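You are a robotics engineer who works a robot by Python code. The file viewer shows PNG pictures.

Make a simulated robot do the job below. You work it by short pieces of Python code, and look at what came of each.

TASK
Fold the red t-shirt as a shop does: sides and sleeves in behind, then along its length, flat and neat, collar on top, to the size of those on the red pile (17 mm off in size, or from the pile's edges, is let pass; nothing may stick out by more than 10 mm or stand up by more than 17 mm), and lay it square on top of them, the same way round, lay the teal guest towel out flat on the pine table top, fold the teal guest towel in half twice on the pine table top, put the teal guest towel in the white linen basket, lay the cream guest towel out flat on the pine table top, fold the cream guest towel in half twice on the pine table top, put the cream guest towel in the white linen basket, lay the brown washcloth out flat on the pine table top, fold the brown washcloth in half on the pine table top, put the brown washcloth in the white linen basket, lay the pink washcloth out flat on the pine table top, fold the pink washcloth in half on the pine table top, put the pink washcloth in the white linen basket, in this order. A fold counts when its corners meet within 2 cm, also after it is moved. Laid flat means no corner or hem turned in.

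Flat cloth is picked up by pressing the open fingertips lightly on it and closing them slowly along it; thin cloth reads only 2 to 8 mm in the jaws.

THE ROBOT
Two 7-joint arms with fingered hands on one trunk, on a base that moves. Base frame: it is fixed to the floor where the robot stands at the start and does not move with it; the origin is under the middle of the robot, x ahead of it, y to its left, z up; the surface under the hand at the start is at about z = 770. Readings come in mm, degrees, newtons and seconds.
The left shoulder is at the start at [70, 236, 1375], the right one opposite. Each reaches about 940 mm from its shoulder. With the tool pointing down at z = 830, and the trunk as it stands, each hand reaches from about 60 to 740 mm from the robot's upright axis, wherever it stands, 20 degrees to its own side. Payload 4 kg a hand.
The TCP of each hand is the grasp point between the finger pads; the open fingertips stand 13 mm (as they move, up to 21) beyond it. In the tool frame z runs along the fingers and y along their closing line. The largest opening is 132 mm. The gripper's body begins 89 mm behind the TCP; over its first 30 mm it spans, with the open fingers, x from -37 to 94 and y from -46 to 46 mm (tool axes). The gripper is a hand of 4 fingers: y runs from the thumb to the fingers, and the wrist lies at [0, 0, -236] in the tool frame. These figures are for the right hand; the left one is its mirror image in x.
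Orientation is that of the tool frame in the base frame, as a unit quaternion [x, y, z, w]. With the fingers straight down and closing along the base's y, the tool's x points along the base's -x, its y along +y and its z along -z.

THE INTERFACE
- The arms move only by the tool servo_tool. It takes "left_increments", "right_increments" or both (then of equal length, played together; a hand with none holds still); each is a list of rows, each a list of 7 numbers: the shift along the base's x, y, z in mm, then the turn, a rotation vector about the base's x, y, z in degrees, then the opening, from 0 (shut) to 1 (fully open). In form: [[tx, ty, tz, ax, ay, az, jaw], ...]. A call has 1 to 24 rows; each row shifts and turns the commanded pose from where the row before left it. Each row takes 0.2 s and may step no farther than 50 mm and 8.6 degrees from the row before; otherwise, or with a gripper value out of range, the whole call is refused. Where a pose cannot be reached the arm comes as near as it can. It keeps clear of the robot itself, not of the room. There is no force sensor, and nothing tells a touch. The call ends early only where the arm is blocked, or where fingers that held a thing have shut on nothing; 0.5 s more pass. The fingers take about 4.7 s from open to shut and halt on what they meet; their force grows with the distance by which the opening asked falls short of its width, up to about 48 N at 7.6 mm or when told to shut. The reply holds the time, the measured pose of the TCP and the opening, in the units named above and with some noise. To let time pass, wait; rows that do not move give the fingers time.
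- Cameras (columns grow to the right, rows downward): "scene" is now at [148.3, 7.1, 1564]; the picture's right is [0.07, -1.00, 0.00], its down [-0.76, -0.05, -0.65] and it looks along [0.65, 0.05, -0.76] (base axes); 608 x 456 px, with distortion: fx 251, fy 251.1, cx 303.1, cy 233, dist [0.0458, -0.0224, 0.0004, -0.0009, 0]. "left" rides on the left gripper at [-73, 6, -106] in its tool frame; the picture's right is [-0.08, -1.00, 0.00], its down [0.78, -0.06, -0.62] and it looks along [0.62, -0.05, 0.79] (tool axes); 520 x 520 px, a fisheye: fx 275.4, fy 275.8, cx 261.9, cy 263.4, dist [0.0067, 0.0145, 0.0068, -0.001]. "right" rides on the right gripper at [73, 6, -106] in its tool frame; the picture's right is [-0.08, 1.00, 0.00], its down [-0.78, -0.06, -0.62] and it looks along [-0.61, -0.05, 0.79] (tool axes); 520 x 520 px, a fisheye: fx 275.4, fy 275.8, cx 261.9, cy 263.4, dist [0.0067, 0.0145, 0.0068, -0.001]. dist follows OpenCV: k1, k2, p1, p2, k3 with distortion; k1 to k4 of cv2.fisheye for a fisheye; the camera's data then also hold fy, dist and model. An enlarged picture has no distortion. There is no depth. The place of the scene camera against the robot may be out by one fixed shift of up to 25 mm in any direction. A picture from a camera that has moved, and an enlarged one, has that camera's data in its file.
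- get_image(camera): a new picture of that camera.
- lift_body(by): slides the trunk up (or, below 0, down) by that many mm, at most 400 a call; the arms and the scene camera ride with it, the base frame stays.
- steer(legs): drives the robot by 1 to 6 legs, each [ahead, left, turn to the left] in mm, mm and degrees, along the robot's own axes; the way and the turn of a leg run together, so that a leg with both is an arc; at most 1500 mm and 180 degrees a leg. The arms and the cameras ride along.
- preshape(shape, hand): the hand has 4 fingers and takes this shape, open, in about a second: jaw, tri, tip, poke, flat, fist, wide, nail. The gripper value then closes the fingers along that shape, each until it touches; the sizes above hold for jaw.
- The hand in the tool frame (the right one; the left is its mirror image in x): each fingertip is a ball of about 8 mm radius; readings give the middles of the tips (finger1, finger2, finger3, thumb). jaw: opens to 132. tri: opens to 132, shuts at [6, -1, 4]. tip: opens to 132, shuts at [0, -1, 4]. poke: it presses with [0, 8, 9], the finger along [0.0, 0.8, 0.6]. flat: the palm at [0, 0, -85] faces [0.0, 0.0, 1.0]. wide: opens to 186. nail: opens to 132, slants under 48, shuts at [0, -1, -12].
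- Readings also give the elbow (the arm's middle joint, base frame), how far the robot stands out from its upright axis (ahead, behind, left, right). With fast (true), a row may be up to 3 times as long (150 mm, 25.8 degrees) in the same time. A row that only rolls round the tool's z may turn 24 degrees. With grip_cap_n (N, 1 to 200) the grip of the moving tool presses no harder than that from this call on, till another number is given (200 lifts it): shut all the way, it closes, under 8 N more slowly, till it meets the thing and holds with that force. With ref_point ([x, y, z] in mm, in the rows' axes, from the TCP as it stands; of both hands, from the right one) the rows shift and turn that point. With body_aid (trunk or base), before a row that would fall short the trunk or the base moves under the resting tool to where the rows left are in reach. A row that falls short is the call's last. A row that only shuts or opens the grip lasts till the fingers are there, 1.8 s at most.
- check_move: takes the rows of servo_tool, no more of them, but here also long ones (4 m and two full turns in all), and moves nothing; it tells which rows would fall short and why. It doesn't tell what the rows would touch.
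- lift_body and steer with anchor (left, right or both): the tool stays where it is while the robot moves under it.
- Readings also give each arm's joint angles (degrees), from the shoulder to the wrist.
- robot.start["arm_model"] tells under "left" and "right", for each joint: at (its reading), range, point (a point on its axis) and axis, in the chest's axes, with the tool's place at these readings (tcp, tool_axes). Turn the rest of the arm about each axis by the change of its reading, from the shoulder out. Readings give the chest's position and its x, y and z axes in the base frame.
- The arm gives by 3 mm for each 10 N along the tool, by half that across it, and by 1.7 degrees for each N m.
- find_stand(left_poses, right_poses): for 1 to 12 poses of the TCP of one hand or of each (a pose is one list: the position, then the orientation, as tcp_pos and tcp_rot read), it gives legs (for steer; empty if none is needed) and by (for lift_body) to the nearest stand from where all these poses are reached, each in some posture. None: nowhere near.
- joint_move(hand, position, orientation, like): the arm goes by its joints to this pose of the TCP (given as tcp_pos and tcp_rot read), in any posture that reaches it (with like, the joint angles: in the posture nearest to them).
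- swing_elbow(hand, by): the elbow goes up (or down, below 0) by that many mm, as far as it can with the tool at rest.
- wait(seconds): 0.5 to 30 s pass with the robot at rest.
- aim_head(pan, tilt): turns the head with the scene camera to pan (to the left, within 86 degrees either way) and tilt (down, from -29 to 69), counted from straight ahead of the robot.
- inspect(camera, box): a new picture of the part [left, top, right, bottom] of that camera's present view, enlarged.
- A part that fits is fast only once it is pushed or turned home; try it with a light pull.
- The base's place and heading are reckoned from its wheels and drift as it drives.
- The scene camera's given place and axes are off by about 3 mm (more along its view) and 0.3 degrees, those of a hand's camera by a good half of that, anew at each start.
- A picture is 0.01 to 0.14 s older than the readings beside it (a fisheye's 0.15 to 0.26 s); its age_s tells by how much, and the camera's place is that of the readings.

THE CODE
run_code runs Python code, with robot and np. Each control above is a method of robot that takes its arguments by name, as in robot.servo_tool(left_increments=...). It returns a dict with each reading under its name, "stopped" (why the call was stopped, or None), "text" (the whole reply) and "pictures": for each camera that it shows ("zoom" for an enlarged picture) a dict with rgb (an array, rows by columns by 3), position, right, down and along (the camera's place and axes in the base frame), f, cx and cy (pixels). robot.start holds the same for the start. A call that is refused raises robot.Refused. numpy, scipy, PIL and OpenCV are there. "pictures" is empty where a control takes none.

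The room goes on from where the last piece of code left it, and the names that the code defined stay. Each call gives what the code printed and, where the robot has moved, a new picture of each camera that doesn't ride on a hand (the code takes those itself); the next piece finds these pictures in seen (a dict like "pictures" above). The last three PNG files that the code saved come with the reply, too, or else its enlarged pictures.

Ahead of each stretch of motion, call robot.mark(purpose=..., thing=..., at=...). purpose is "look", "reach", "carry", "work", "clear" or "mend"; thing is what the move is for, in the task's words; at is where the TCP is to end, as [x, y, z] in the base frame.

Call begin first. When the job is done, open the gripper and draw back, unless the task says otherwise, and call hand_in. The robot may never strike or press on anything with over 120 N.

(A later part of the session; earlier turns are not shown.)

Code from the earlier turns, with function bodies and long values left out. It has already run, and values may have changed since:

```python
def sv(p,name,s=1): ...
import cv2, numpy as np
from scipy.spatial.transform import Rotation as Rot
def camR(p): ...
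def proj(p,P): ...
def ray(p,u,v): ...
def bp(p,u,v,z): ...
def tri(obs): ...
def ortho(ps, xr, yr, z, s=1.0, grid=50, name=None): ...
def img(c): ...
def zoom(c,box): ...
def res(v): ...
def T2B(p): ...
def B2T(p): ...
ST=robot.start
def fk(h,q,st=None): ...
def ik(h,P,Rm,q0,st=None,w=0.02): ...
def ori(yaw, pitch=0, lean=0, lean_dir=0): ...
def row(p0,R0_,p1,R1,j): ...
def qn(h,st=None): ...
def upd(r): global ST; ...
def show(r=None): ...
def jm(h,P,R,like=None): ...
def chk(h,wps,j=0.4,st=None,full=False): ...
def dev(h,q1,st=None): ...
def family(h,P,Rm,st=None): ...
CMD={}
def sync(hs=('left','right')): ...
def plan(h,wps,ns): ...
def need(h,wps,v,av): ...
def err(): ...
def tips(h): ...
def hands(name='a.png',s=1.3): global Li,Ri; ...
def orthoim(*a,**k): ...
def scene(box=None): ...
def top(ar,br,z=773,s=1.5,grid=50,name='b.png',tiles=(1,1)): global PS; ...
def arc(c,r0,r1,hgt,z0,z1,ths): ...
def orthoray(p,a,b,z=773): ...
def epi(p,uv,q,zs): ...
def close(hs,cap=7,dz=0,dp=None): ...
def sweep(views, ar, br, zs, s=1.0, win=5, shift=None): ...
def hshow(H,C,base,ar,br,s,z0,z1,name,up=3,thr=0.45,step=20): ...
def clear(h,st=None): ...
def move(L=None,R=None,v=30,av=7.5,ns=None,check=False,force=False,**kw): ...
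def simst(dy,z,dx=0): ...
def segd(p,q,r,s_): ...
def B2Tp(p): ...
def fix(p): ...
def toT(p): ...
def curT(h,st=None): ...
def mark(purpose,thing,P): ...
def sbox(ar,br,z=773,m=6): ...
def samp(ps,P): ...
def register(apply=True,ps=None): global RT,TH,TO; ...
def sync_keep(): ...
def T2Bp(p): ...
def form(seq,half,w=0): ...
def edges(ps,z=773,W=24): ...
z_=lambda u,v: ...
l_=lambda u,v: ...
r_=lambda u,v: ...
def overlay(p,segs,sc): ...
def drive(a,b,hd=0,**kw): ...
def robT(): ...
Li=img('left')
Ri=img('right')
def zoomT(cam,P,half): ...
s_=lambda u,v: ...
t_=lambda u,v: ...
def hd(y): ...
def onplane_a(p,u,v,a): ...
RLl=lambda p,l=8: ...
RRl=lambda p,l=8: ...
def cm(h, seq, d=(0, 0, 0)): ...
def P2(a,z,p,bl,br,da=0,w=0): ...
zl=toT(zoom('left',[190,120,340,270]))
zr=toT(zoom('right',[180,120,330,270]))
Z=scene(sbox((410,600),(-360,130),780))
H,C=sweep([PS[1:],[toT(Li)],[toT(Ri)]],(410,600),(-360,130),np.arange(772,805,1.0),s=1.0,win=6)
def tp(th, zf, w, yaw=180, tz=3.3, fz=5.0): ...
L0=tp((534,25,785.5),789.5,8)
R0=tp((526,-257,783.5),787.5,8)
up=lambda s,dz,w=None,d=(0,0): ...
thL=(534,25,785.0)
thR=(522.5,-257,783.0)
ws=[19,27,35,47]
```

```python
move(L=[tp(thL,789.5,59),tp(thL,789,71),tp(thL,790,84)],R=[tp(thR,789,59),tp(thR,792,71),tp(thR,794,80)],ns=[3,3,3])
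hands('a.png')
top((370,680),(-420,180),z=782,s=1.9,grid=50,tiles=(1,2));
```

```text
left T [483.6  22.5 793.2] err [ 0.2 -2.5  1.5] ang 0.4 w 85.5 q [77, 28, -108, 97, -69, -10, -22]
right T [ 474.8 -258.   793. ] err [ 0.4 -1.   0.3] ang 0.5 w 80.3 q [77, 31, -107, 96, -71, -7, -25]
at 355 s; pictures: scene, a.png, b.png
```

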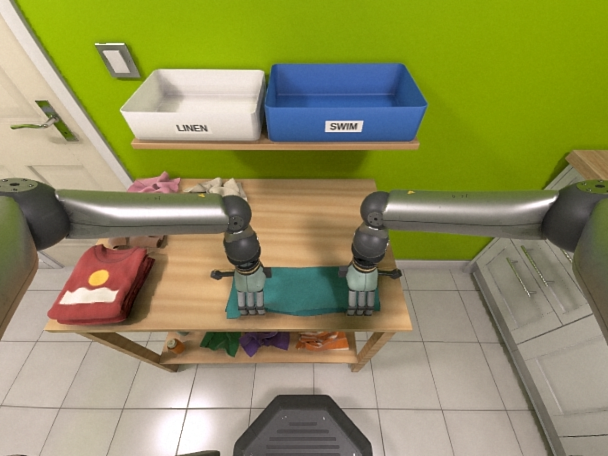

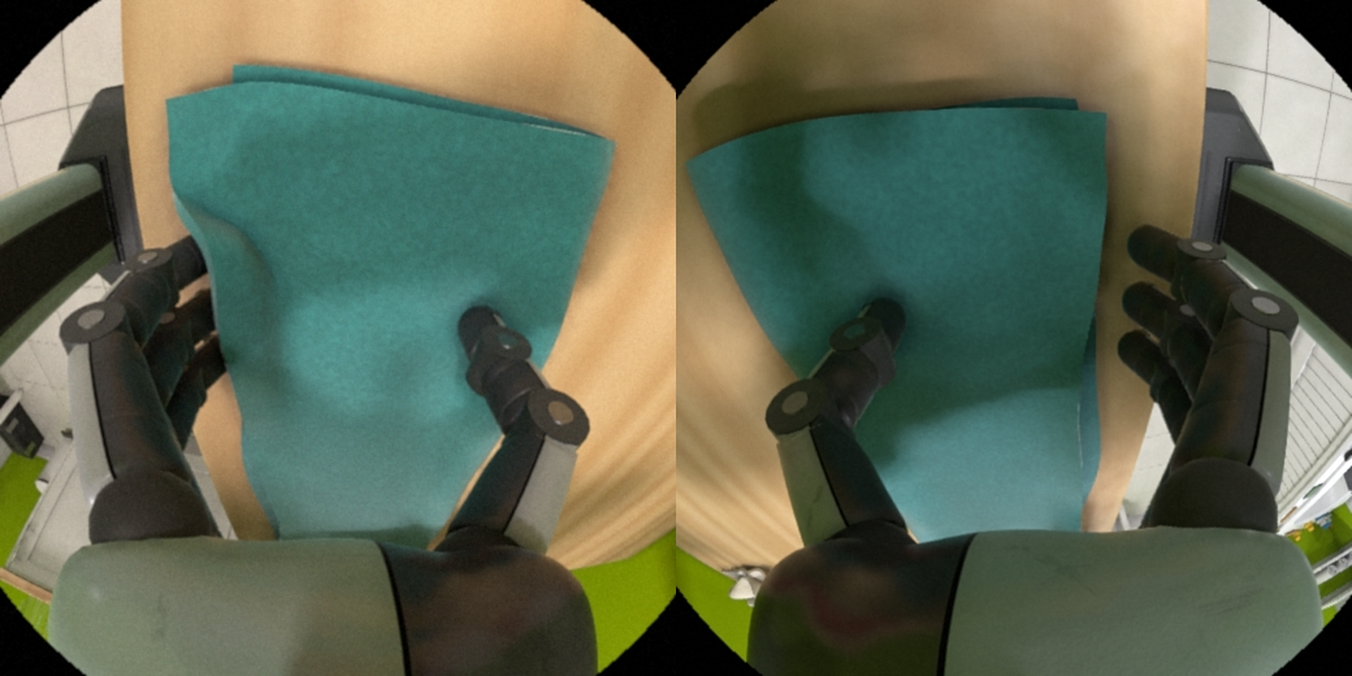

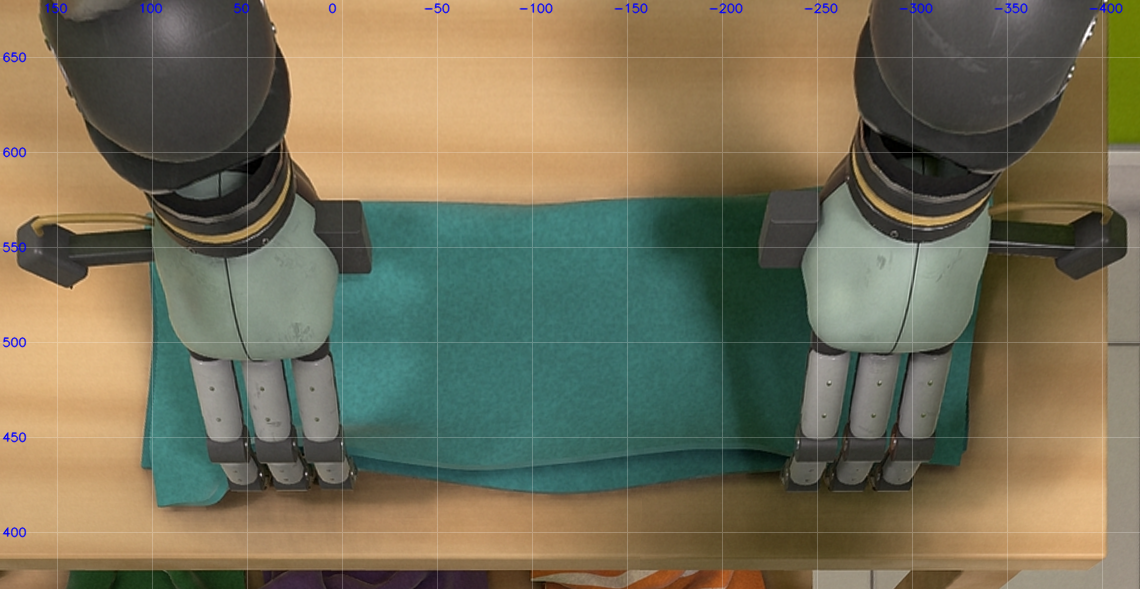

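```python
def fp(f,zt,w,yaw=180,tz=3.8,fz=5.0):
    # pose that puts the middle finger's tip at f and the thumb's middle at height zt
    D=w+17;p=np.degrees(np.arcsin(np.clip((f[2]-zt+(fz-tz))/D,-.7,.7)));R=ori(yaw,p)
    return (np.array(f,float)-R@np.array([0,8+w/2,fz]),R,w)
mark('mend','teal guest towel',(490,62,792))
move(L=[fp((435,25,790),797,80),fp((441,60,788),797,62),fp((447,62,786),795,58),fp((447,62,782.5),786.5,58)],ns=[2,4,2,2])
print(tips('left'))
hands('b.png')
sv(orthoim(toT(Li),(400,590),(0,130),779,4,grid=10),'c.png',1)
```

```text
left T [483.8  60.4 790.7] err [ 0.  -1.6  1.8] ang 0.3 w 57.0 q [77, 36, -109, 104, -65, -18, -24]
right T [ 475.2 -257.9  793. ] err [ 0.8 -0.9  0.3] ang 0.5 w 79.5 q [77, 31, -107, 96, -71, -7, -25]
[[446.7  83.5 784.1]
 [447.9  59.9 784.6]
 [448.1  37.7 784.8]
 [521.8  60.4 787.8]]
at 358 s; pictures: scene, b.png, c.png
```

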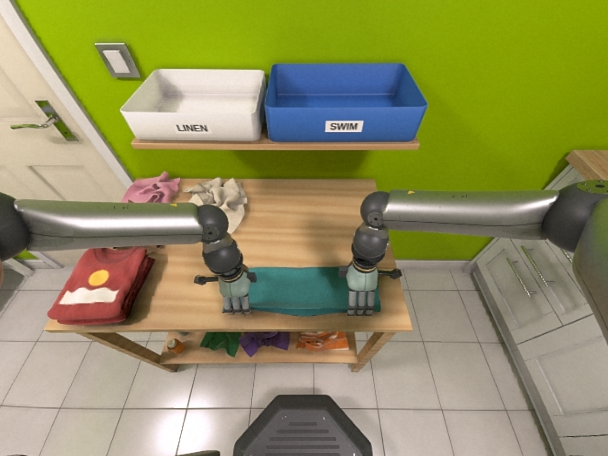

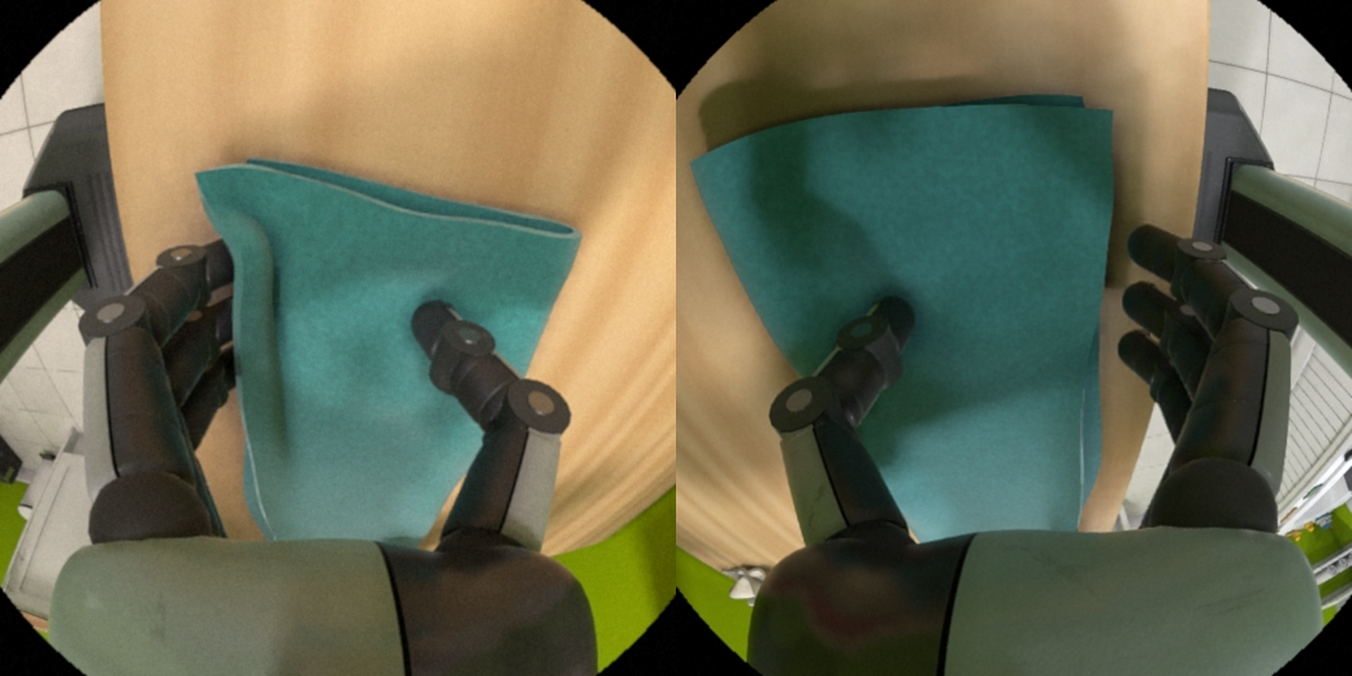

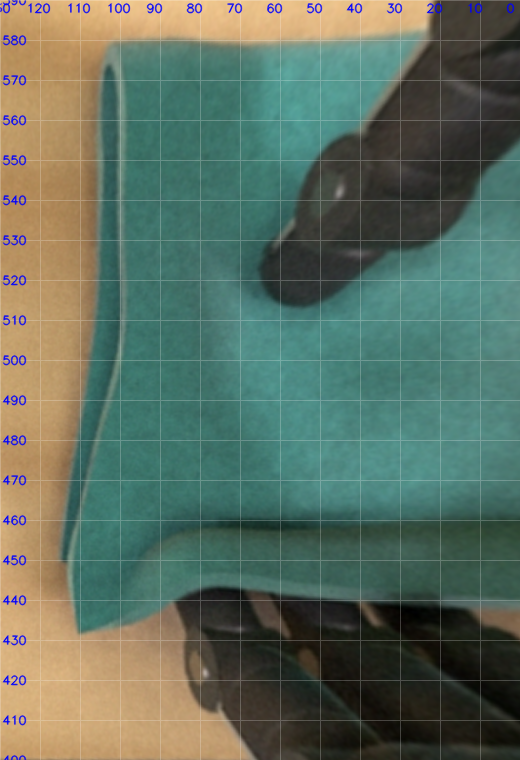

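```python
move(L=[fp((447,62,781.5),787.0,66),fp((447,62,781.5),787.0,73)],ns=[2,2])
print(tips('left'))
hands('b.png')
sv(orthoim(toT(Li),(400,610),(0,130),779,4,grid=10),'c.png',1)
```

```text
left T [492.1  60.3 791.2] err [ 0.9 -1.7  2.6] ang 0.1 w 76.6 q [77, 35, -108, 102, -65, -18, -25]
right T [ 474.9 -257.9  792.8] err [ 0.5 -0.9  0.1] ang 0.5 w 79.5 q [77, 31, -107, 96, -71, -7, -25]
[[446.1  82.5 783.9]
 [444.9  59.8 783.7]
 [446.5  38.1 783.4]
 [540.9  60.5 789.6]]
at 359 s; pictures: scene, b.png, c.png
```

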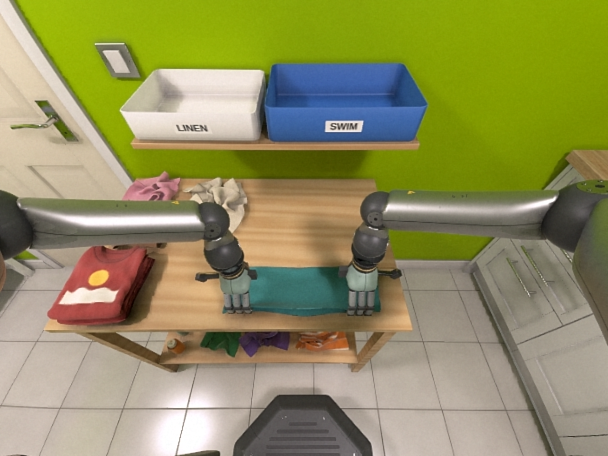

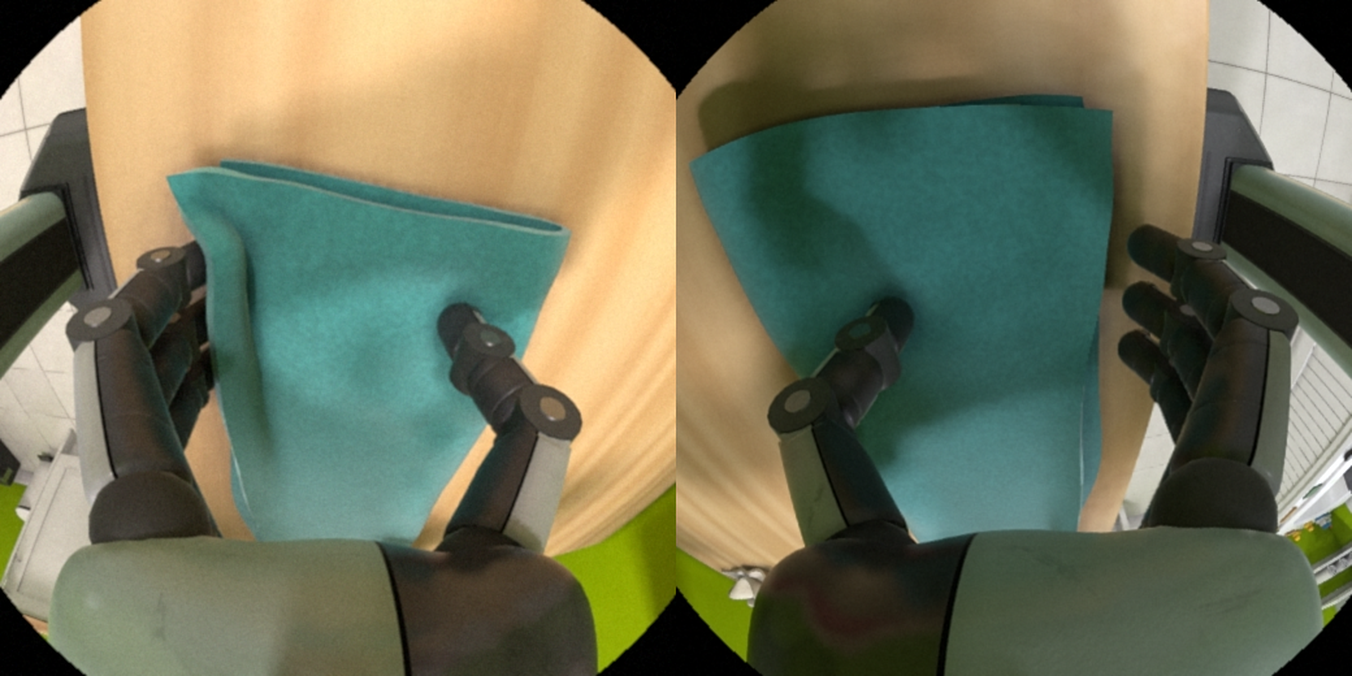

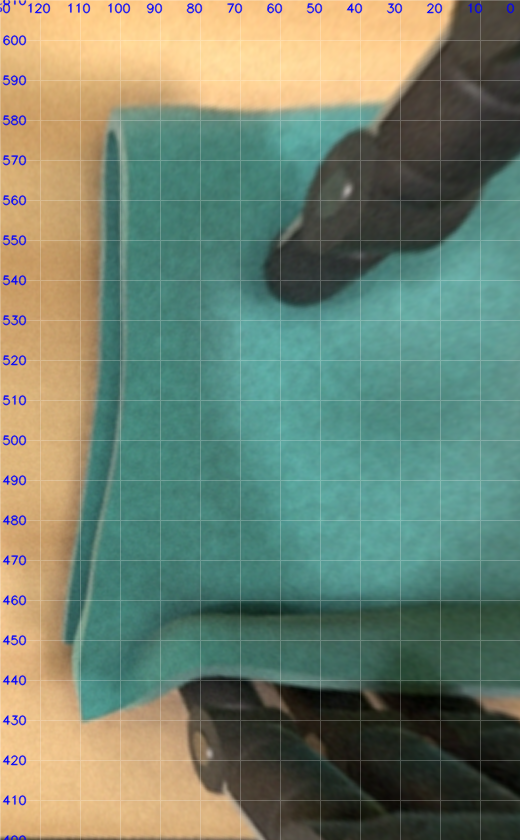

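```python
move(L=[fp((446,62,780.5),783.0,76),fp((446,62,780.5),783.0,84),fp((446,62,780.5),783.0,92)],ns=[2,2,2])
print(tips('left'))
hands('b.png')
sv(orthoim(toT(Li),(400,610),(0,130),779,4,grid=10),'c.png',1)
```

```text
left T [501.1  59.9 789.4] err [ 1.1 -2.1  3.3] ang 0.2 w 91.8 q [77, 34, -108, 99, -66, -15, -27]
right T [ 474.7 -257.9  792.8] err [ 0.3 -0.9  0.1] ang 0.4 w 79.5 q [77, 31, -107, 96, -71, -7, -25]
[[445.2  82.7 782.7]
 [444.8  59.8 782.9]
 [447.4  37.2 782.4]
 [559.   60.3 786.1]]
at 362 s; pictures: scene, b.png, c.png
```

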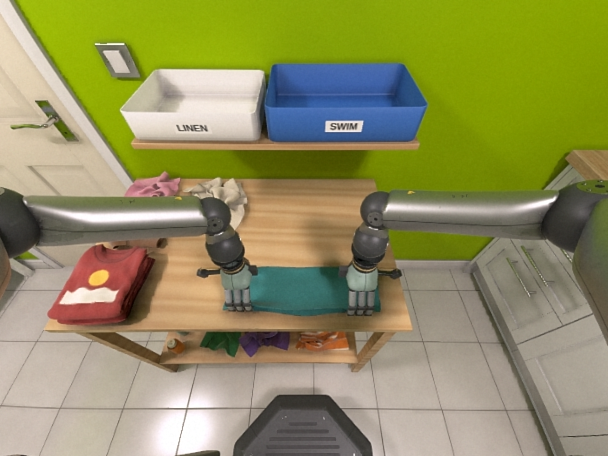

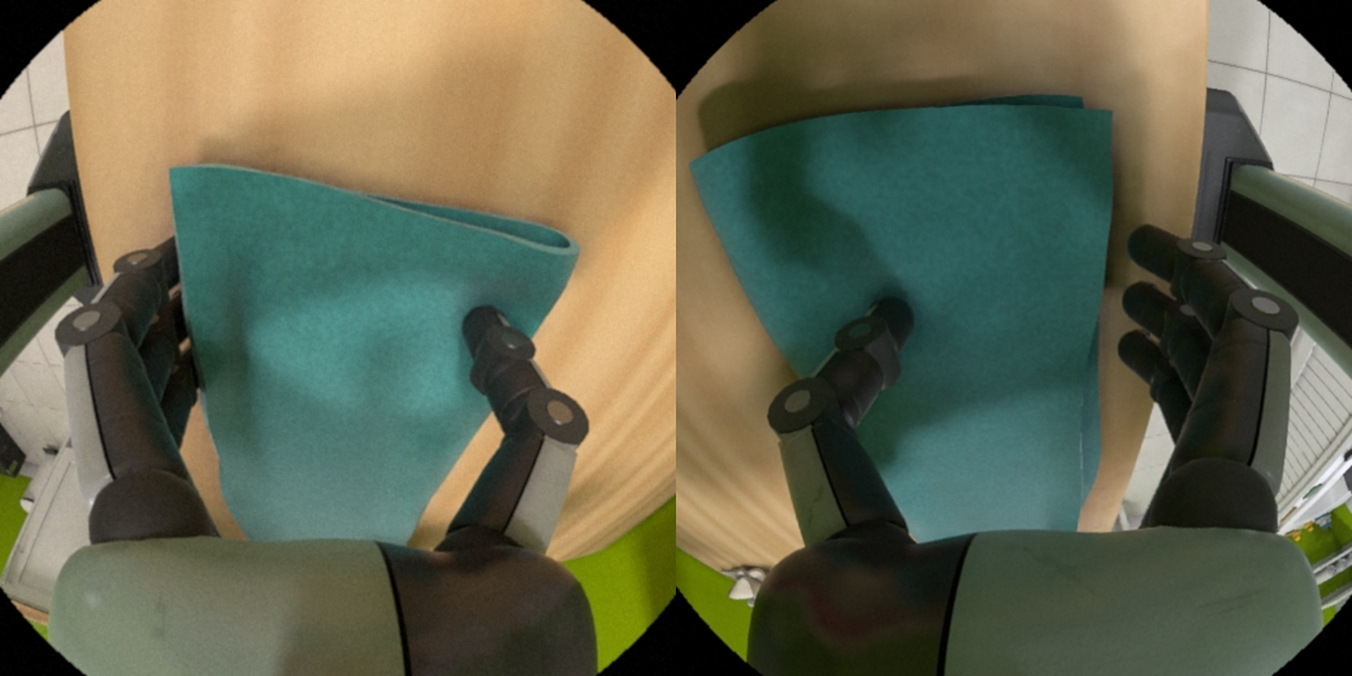

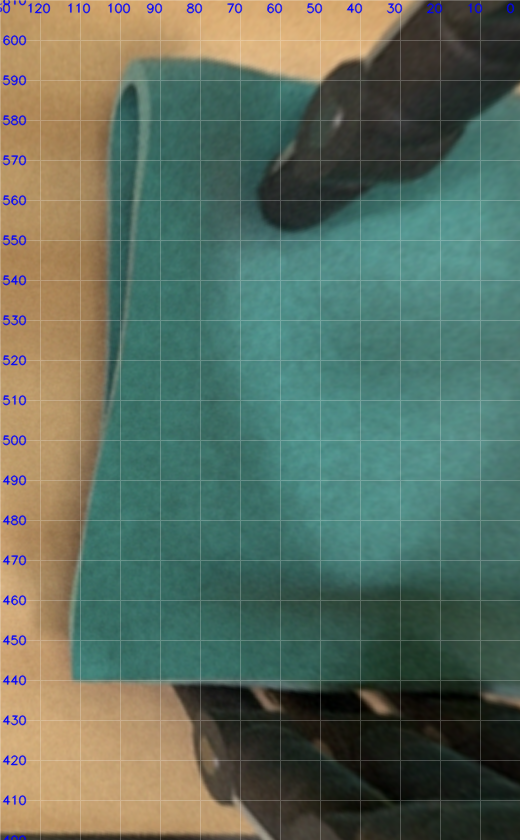

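```python
move(L=[fp((446,62,780.5),783.0,98)],ns=[2])
mark('clear','teal guest towel',(470,110,880))
move(L=[fp((445,62,786),794,98),fp((424,62,788),800,96),((470,75,845),ori(180,-8),80),((480,130,900),ori(180,-8),55)],
     R=[tp((522,-257,793),800,80),tp((521,-257,803),810,78),((478,-270,845),ori(170,0),60),((490,-300,880),ori(140,2),44)],ns=[2,3,4,5])
hands('a.png')
top((370,680),(-420,180),z=780,s=1.9,grid=50,tiles=(1,2));
sv(np.hstack([orthoim(toT(Li),(410,610),(0,130),779,4,grid=10),orthoim(toT(Ri),(410,610),(-370,-240),779,4,grid=10)]),'c.png',1)
```

```text
left T [503.7  59.9 789. ] err [ 0.7 -2.1  2.9] ang 0.5 w 94.7 q [77, 34, -108, 98, -66, -15, -27]
right T [ 474.7 -257.9  792.9] err [ 0.3 -0.9  0.2] ang 0.4 w 79.5 q [77, 31, -107, 96, -71, -7, -25]
left T [480.6 128.5 900.8] err [ 0.6 -1.5  0.8] ang 0.2 w 57.4 q [89, 52, -106, 122, -73, -17, -22]
right T [ 489.3 -301.4  879.9] err [-0.7 -1.4 -0.1] ang 0.1 w 45.9 q [89, 42, -107, 110, -72, -5, 17]
at 366 s; pictures: scene, a.png, b.png, c.png
```

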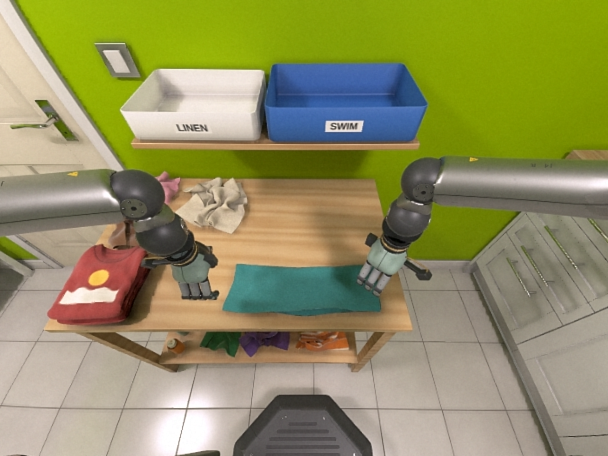

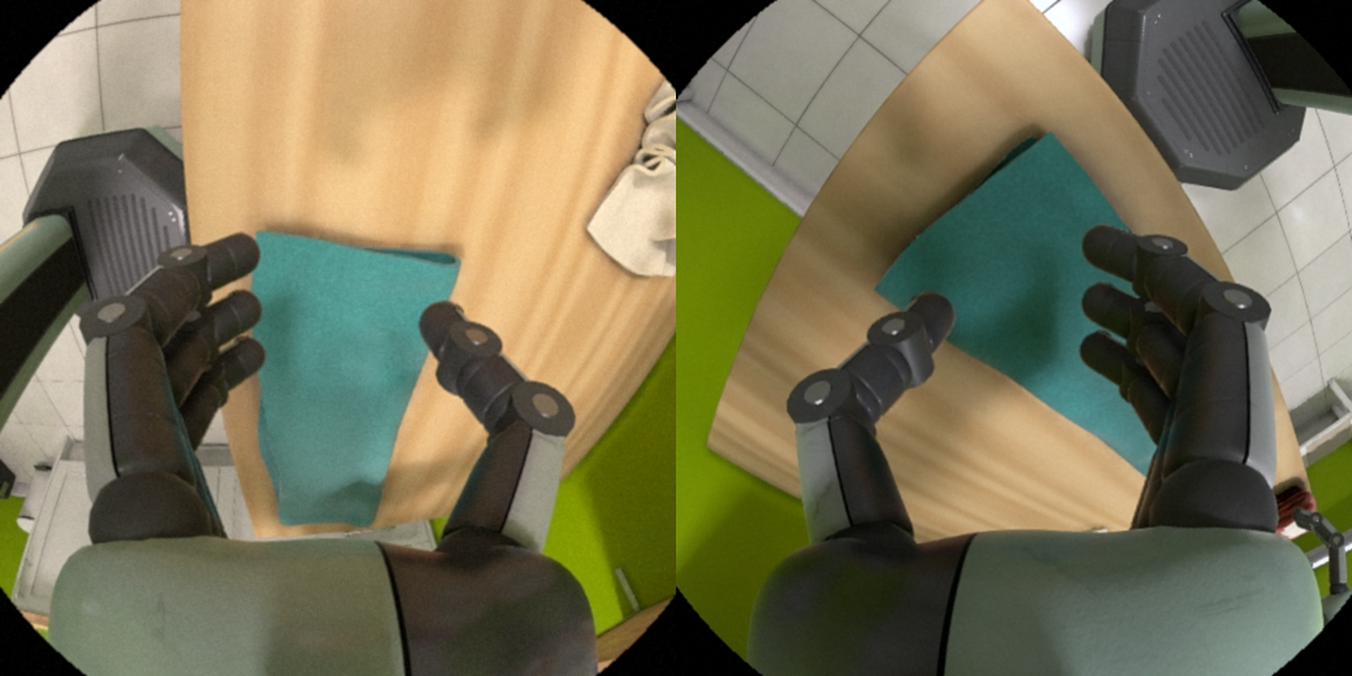

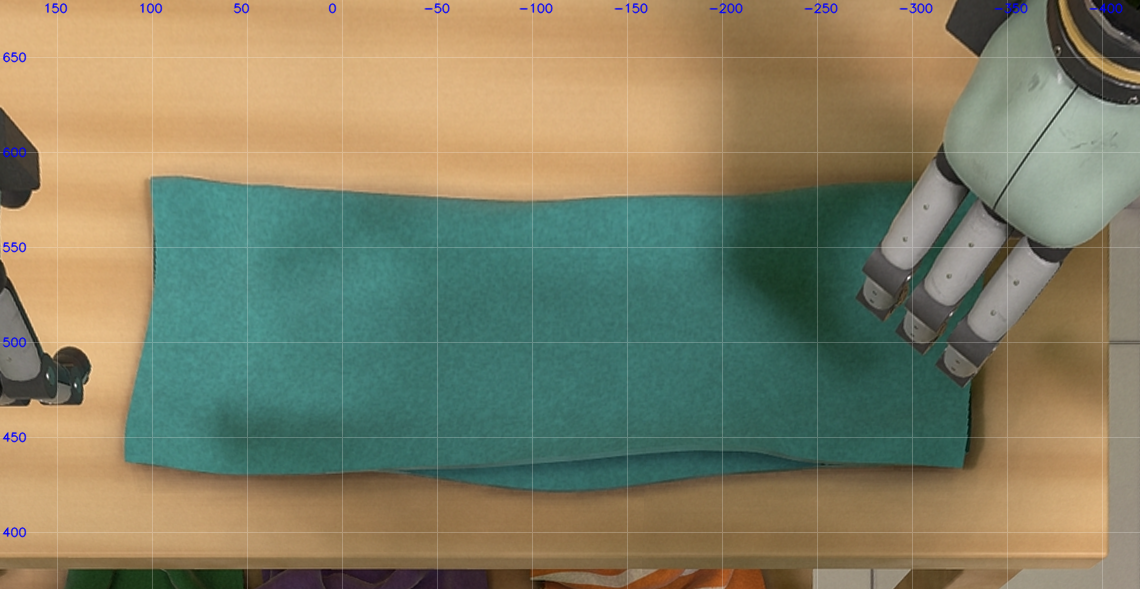

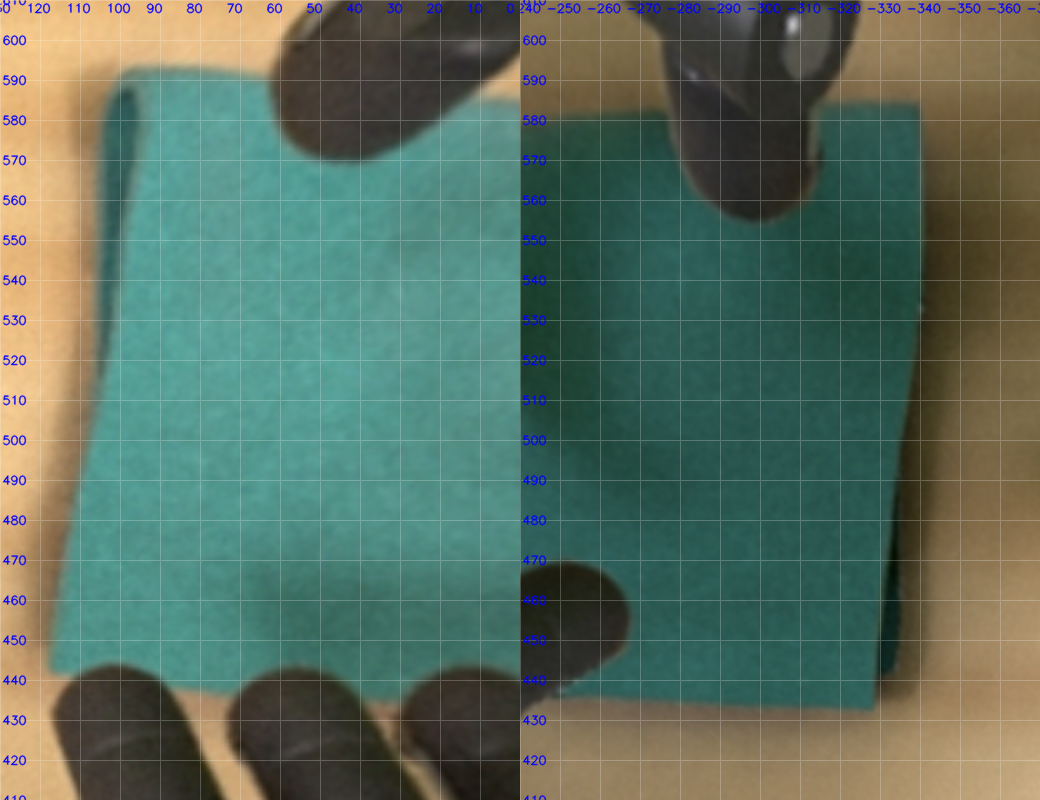

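```python
zl=toT(zoom('left',[175,140,375,260]));sv(zl,'a.png',1.8)
def cm2(seq,half,d=(0,0,0),w=30):
    f=form([(np.array(c,float)-d,y,p) for c,y,p in seq],half,w);a={}
    for h,k in(('left','L'),('right','R')):
        p,Rm,_=CMD[h];rows=[]
        for P,R1_,W in f[k]: rows.append(row(p,Rm,P,R1_,0.2));p,Rm=P,R1_
        a[h+'_increments']=rows
    t=robot.check_move(**a)['text']
    return 'ok' if 'every row' in t and 'short' not in t else ' | '.join(l[:5]+l.split('short:')[1][:85] for l in t.split('\n') if 'short:' in l)
for yaw,mid,s in((270,225,1),(90,135,-1)):
    for db in (0,-60,-110):
        print(yaw,'pick',db,cm2([((510,-200+db,900),mid,0),((510,-320,850),yaw,0),((510,-320,788),yaw,0),((510,-200,910),yaw,s*8),((510,-110,1000),yaw,s*15)],60,(0,db,0)))
    for db in (140,200,260):
        print(yaw,'place',db,cm2([((510,-110+db,950),mid,0),((510,-110+db,1000),yaw,s*15),((510,0,900),yaw,s*25),((515,90,808),yaw,s*35),((515,130,830),yaw,s*35)],60,(0,db,0)))
```

```text
270 pick 0 left  row 2, 3, 4 (row 2: the arm would meet the other arm; short by 20.0 mm and 5.0 degre | right row 3 (row 3: the arm would meet the other arm; short by 22.0 mm and 0.0 degrees; an
270 pick -60 right row 5 (row 5: the arm would meet the other arm; short by 66.0 mm and 3.0 degrees; an
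270 pick -110 left  row 5 (row 5: the arm would meet the other arm; short by 23.0 mm and 1.0 degrees; an | right row 5 (row 5: the arm would meet the other arm; short by 94.0 mm and 6.0 degrees; no
270 place 140 right row 3, 4, 5 (row 3: the arm would meet the other arm; short by 100.0 mm and 11.0 deg
270 place 200 left  row 3 (row 3: the arm would meet the other arm; short by 80.0 mm and 6.0 degrees; an | right row 3, 4, 5 (row 3: the arm would meet the other arm; short by 112.0 mm and 9.0 degr
270 place 260 right row 4, 5 (row 4: the arm would meet the other arm; short by 99.0 mm and 8.0 degrees;
90 pick 0 left  row 2, 3, 4 (row 2: the arm would meet the other arm; short by 74.0 mm and 19.0 degr | right row 4 (row 4: the arm would meet the other arm; short by 90.0 mm and 4.0 degrees; an
90 pick -60 left  row 2, 3 (row 2: the arm would meet the other arm; short by 35.0 mm and 14.0 degrees | right row 3 (row 3: the arm would meet the other arm; short by 53.0 mm and 0.0 degrees; an
90 pick -110 left  row 2 (row 2: the arm would meet the other arm; short by 13.0 mm and 7.0 degrees; an
90 place 140 right row 4, 5 (row 4: joint 2, 5 at its end (1 is at the shoulder); short by 69.0 mm and 
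90 place 200 right row 4, 5 (row 4: joint 2, 5 at its end (1 is at the shoulder); short by 23.0 mm and 
90 place 260 right row 5 (row 5: joint 2, 5 at its end (1 is at the shoulder); short by 13.0 mm and 0.0
at 366 s; pictures: scene, a.png
```

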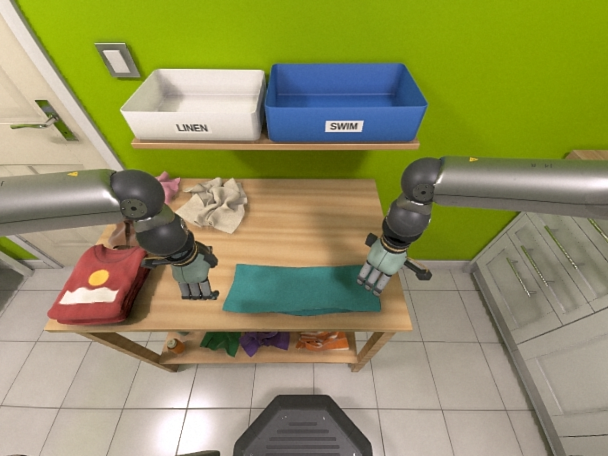

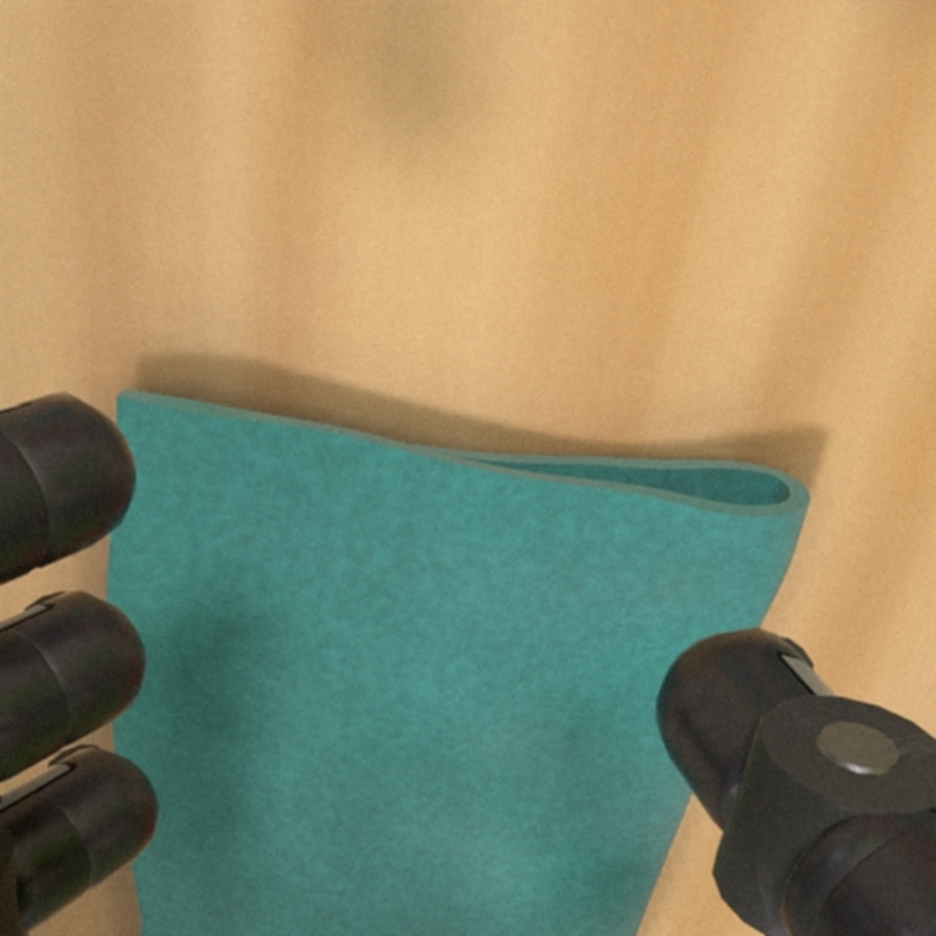

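```python
def form2(seq,half,w=0):
    # seq of (centre,yaw,pitch,splay): splay leans the wrists apart
    Lw=[];Rw=[]
    for c,yaw,pt,sp in seq:
        n=hd(yaw-90);c=np.array(c,float)
        sl,sr=(sp,sp) if np.isscalar(sp) else sp
        R0=ori(yaw,pt);y=R0[:,1]
        Lw.append((c+half*n,Rot.from_rotvec(y*np.radians(sl)).as_matrix()@R0,w));Rw.append((c-half*n,Rot.from_rotvec(-y*np.radians(sr)).as_matrix()@R0,w))
    return dict(L=Lw,R=Rw)
f=form2([((500,0,800),180,0,10)],60);print(f['L'][0][1][:,2],f['R'][0][1][:,2])
def cmf(f,d=(0,0,0),turn=0):
    a={};c=np.r_[robT()[:2],0];Rz=Rot.from_euler('z',-turn,degrees=True).as_matrix()
    for h,k in(('left','L'),('right','R')):
        if k not in f: continue
        p,Rm,_=CMD[h];rows=[]
        for P,R1_,W in f[k]:
            P=Rz@(np.array(P,float)-d-c)+c;R1_=Rz@R1_
            rows.append(row(p,Rm,P,R1_,0.2));p,Rm=P,R1_
        a[h+'_increments']=rows
    t=robot.check_move(**a)['text']
    return 'ok' if 'every row' in t and 'short' not in t else ' | '.join(l[:5]+l.split('short:')[1][:80] for l in t.split('\n') if 'short:' in l)
```

```text
[-0.  -0.2 -1. ] [ 0.   0.2 -1. ]
at 366 s; pictures: none, as the robot has not moved
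```

```python
for yaw,mid,s in((270,225,1),(90,135,-1)):
    for db in (0,-50,-100):
        print(yaw,'pick',db,cmf(form2([((510,-200+db,900),mid,0,10),((510,-320,850),yaw,0,6),((510,-320,788),yaw,0,4),((510,-260,850),yaw,s*5,12),((510,-190,920),yaw,s*8,15),((510,-130,970),yaw,s*10,15)],59),(0,db,0)))
    for db in (120,180,240):
        print(yaw,'place',db,cmf(form2([((510,-110+db,950),mid,0,10),((510,-110+db-80,970),yaw,s*10,15),((510,0,900),yaw,s*20,15),((515,92,808),yaw,s*28,8),((515,125,830),yaw,s*28,8)],59),(0,db,0)))
```

```text
270 pick 0 left  row 2, 3 (row 2: joint 2 at its end (1 is at the shoulder); short by 7.0 mm and
270 pick -50 ok
270 pick -100 right row 6 (row 6: the arm would meet the robot's body; short by 35.0 mm and 1.0 deg
270 place 120 right row 3, 4, 5 (row 3: joint 2, 3 at its end (1 is at the shoulder); short by 10.0
270 place 180 right row 4, 5 (row 4: joint 2, 3 at its end (1 is at the shoulder); short by 86.0 mm
270 place 240 right row 4, 5 (row 4: joint 2, 3 at its end (1 is at the shoulder); short by 31.0 mm
90 pick 0 left  row 2, 3, 4 (row 2: joint 2 at its end (1 is at the shoulder); short by 72.0 mm
90 pick -50 left  row 2, 3, 4 (row 2: joint 2 at its end (1 is at the shoulder); short by 31.0 mm
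90 pick -100 left  row 3 (row 3: the arm would meet the other arm; short by 58.0 mm and 2.0 degree
90 place 120 right row 4, 5 (row 4: joint 2, 5 at its end (1 is at the shoulder); short by 53.0 mm
90 place 180 right row 5 (row 5: joint 2, 5 at its end (1 is at the shoulder); short by 41.0 mm an
90 place 240 ok
at 366 s; pictures: scene
```

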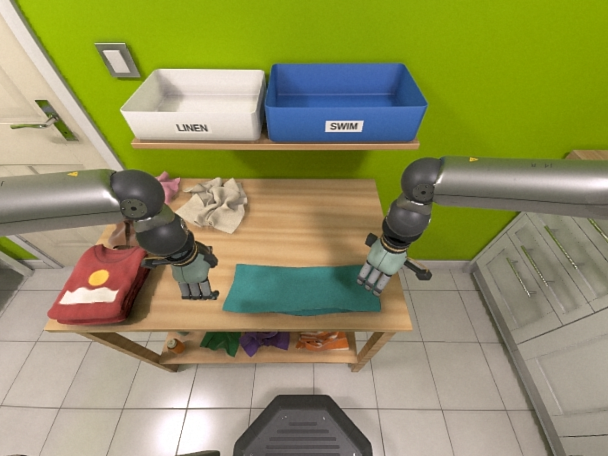

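```python
for dz in (40,0,-50,-100):
  for db in (0,-20):
    print(dz,db,'pick',cmf(form2([((510,-200,900),225,0,10),((510,-317,850),270,-3,6),((510,-317,790),270,-4,4),((510,-315,900),270,3,12),((510,-312,1000),270,8,12)],59),(0,db,dz)))
  for db in (0,40,80):
    print(dz,db,'place',cmf(form2([((510,-200,900),225,0,10),((510,-260,950),270,8,12),((510,-180,870),270,15,10),((513,-110,808),270,20,4),((513,-90,830),270,20,4)],59),(0,db,dz)))
```

```text
40 0 pick left  row 2, 3, 4 (row 2: the arm would meet the robot's body; short by 22.0 mm and 6
40 -20 pick left  row 2, 3, 4 (row 2: the arm would meet the robot's body; short by 8.0 mm and 2.
40 0 place right row 4, 5 (row 4: joint 2 at its end (1 is at the shoulder); short by 15.0 mm an
40 40 place left  row 5 (row 5: the arm would meet the other arm; short by 30.0 mm and 0.0 degree
40 80 place ok
0 0 pick left  row 2, 3, 4 (row 2: joint 2, 5 at its end (1 is at the shoulder); short by 17.0
0 -20 pick left  row 3 (row 3: joint 2, 5 at its end (1 is at the shoulder); short by 60.0 mm an
0 0 place right row 4, 5 (row 4: the arm would meet the other arm; short by 16.0 mm and 1.0 deg
0 40 place left  row 5 (row 5: the arm would meet the other arm; short by 21.0 mm and 0.0 degree
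0 80 place ok
-50 0 pick left  row 2, 3, 4 (row 2: joint 2, 5 at its end (1 is at the shoulder); short by 16.0
-50 -20 pick left  row 3 (row 3: joint 2, 5 at its end (1 is at the shoulder); short by 30.0 mm an
-50 0 place right row 4, 5 (row 4: the arm would meet the other arm; short by 18.0 mm and 1.0 deg
-50 40 place ok
-50 80 place ok
-100 0 pick left  row 2, 3, 4 (row 2: joint 2, 5 at its end (1 is at the shoulder); short by 15.0
-100 -20 pick left  row 3 (row 3: joint 2, 5 at its end (1 is at the shoulder); short by 20.0 mm an
-100 0 place right row 4, 5 (row 4: the arm would meet the other arm; short by 12.0 mm and 1.0 deg
-100 40 place ok
-100 80 place ok
at 366 s; pictures: scene
```

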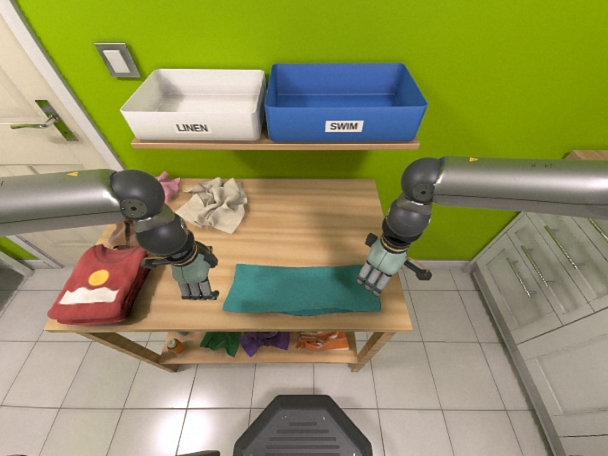

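```python
mark('reach','teal guest towel',(453,-316,790))
drive(26,-168,0)
v=register(True)
f=form2([((512,-318,845),270,-2,5)],59,42)
Lw=[((470,-90,890),ori(215,0),42),((452,-255,868),ori(255,-2),42),f['L'][0]]
Rw=[((545,-365,885),ori(190,0),42),((580,-345,870),ori(240,-2),42),f['R'][0]]
for sp in (0,2,4):
    g=form2([((512,-318,788),270,-2,sp),((512,-322,895),270,4,10)],59,42);print(sp,cmf(dict(L=Lw+g['L'],R=Rw+g['R'])))
```

```text
leg [ -1.9 -62.9  -0.1] stopped None now [  27.4 -167.3    0.1]
edges {'R': 42, 'L': 7, 'F': 64} da,db,mrad,dw [-0.  -0.5  3.9  0. ] mad 0.31
0 ok
2 ok
4 ok
at 368 s; pictures: scene, 998_zoom.png, 1000_zoom.png, 1002_zoom.png
```

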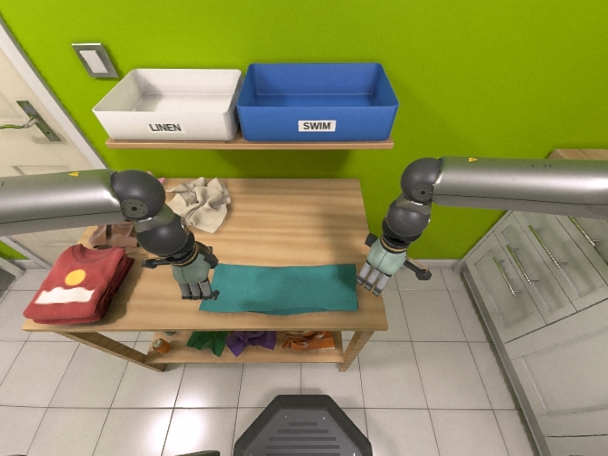

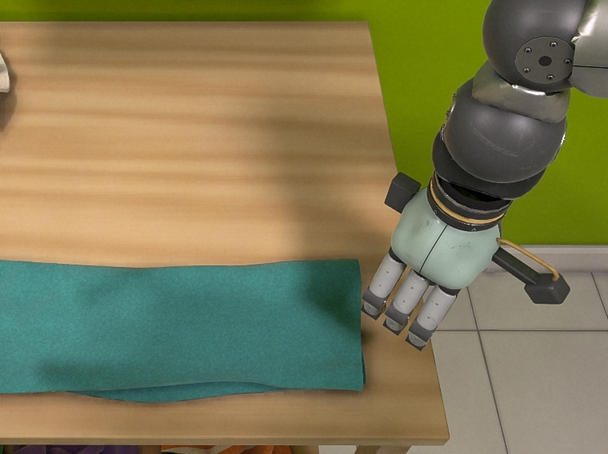

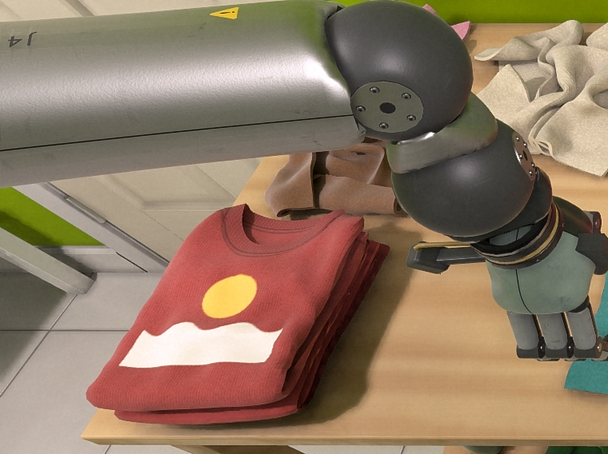

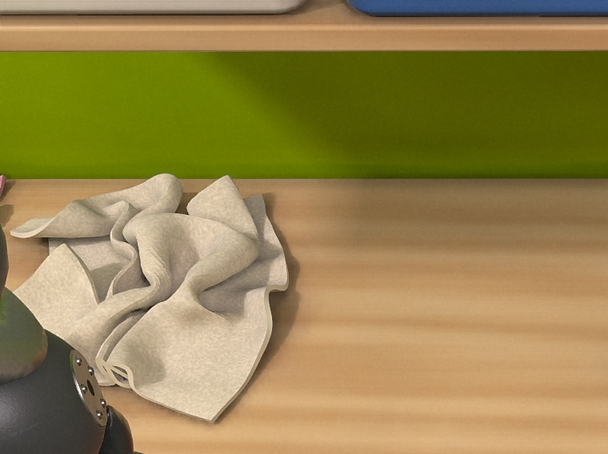

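```python
f=form2([((512,-315,835),270,-2,1)],59,42)
Lw[-1]=f['L'][0];Rw[-1]=f['R'][0]
move(L=Lw,R=Rw,v=32,av=8)
hands('a.png')
sv(np.hstack([orthoim(toT(Li),(410,530),(-380,-260),779,5,grid=10),orthoim(toT(Ri),(500,620),(-380,-260),781,5,grid=10)]),'c.png',1)
```

```text
left T [ 453.8 -313.1  835.2] err [0.8 1.9 0.2] ang 0.3 w 42.9 q [82, -16, -110, 72, -73, -3, 89]
right T [ 572.  -314.4  836.4] err [1.  0.6 1.4] ang 0.3 w 41.8 q [94, 23, -124, 87, -56, 6, -115]
at 372 s; pictures: scene, a.png, c.png
```

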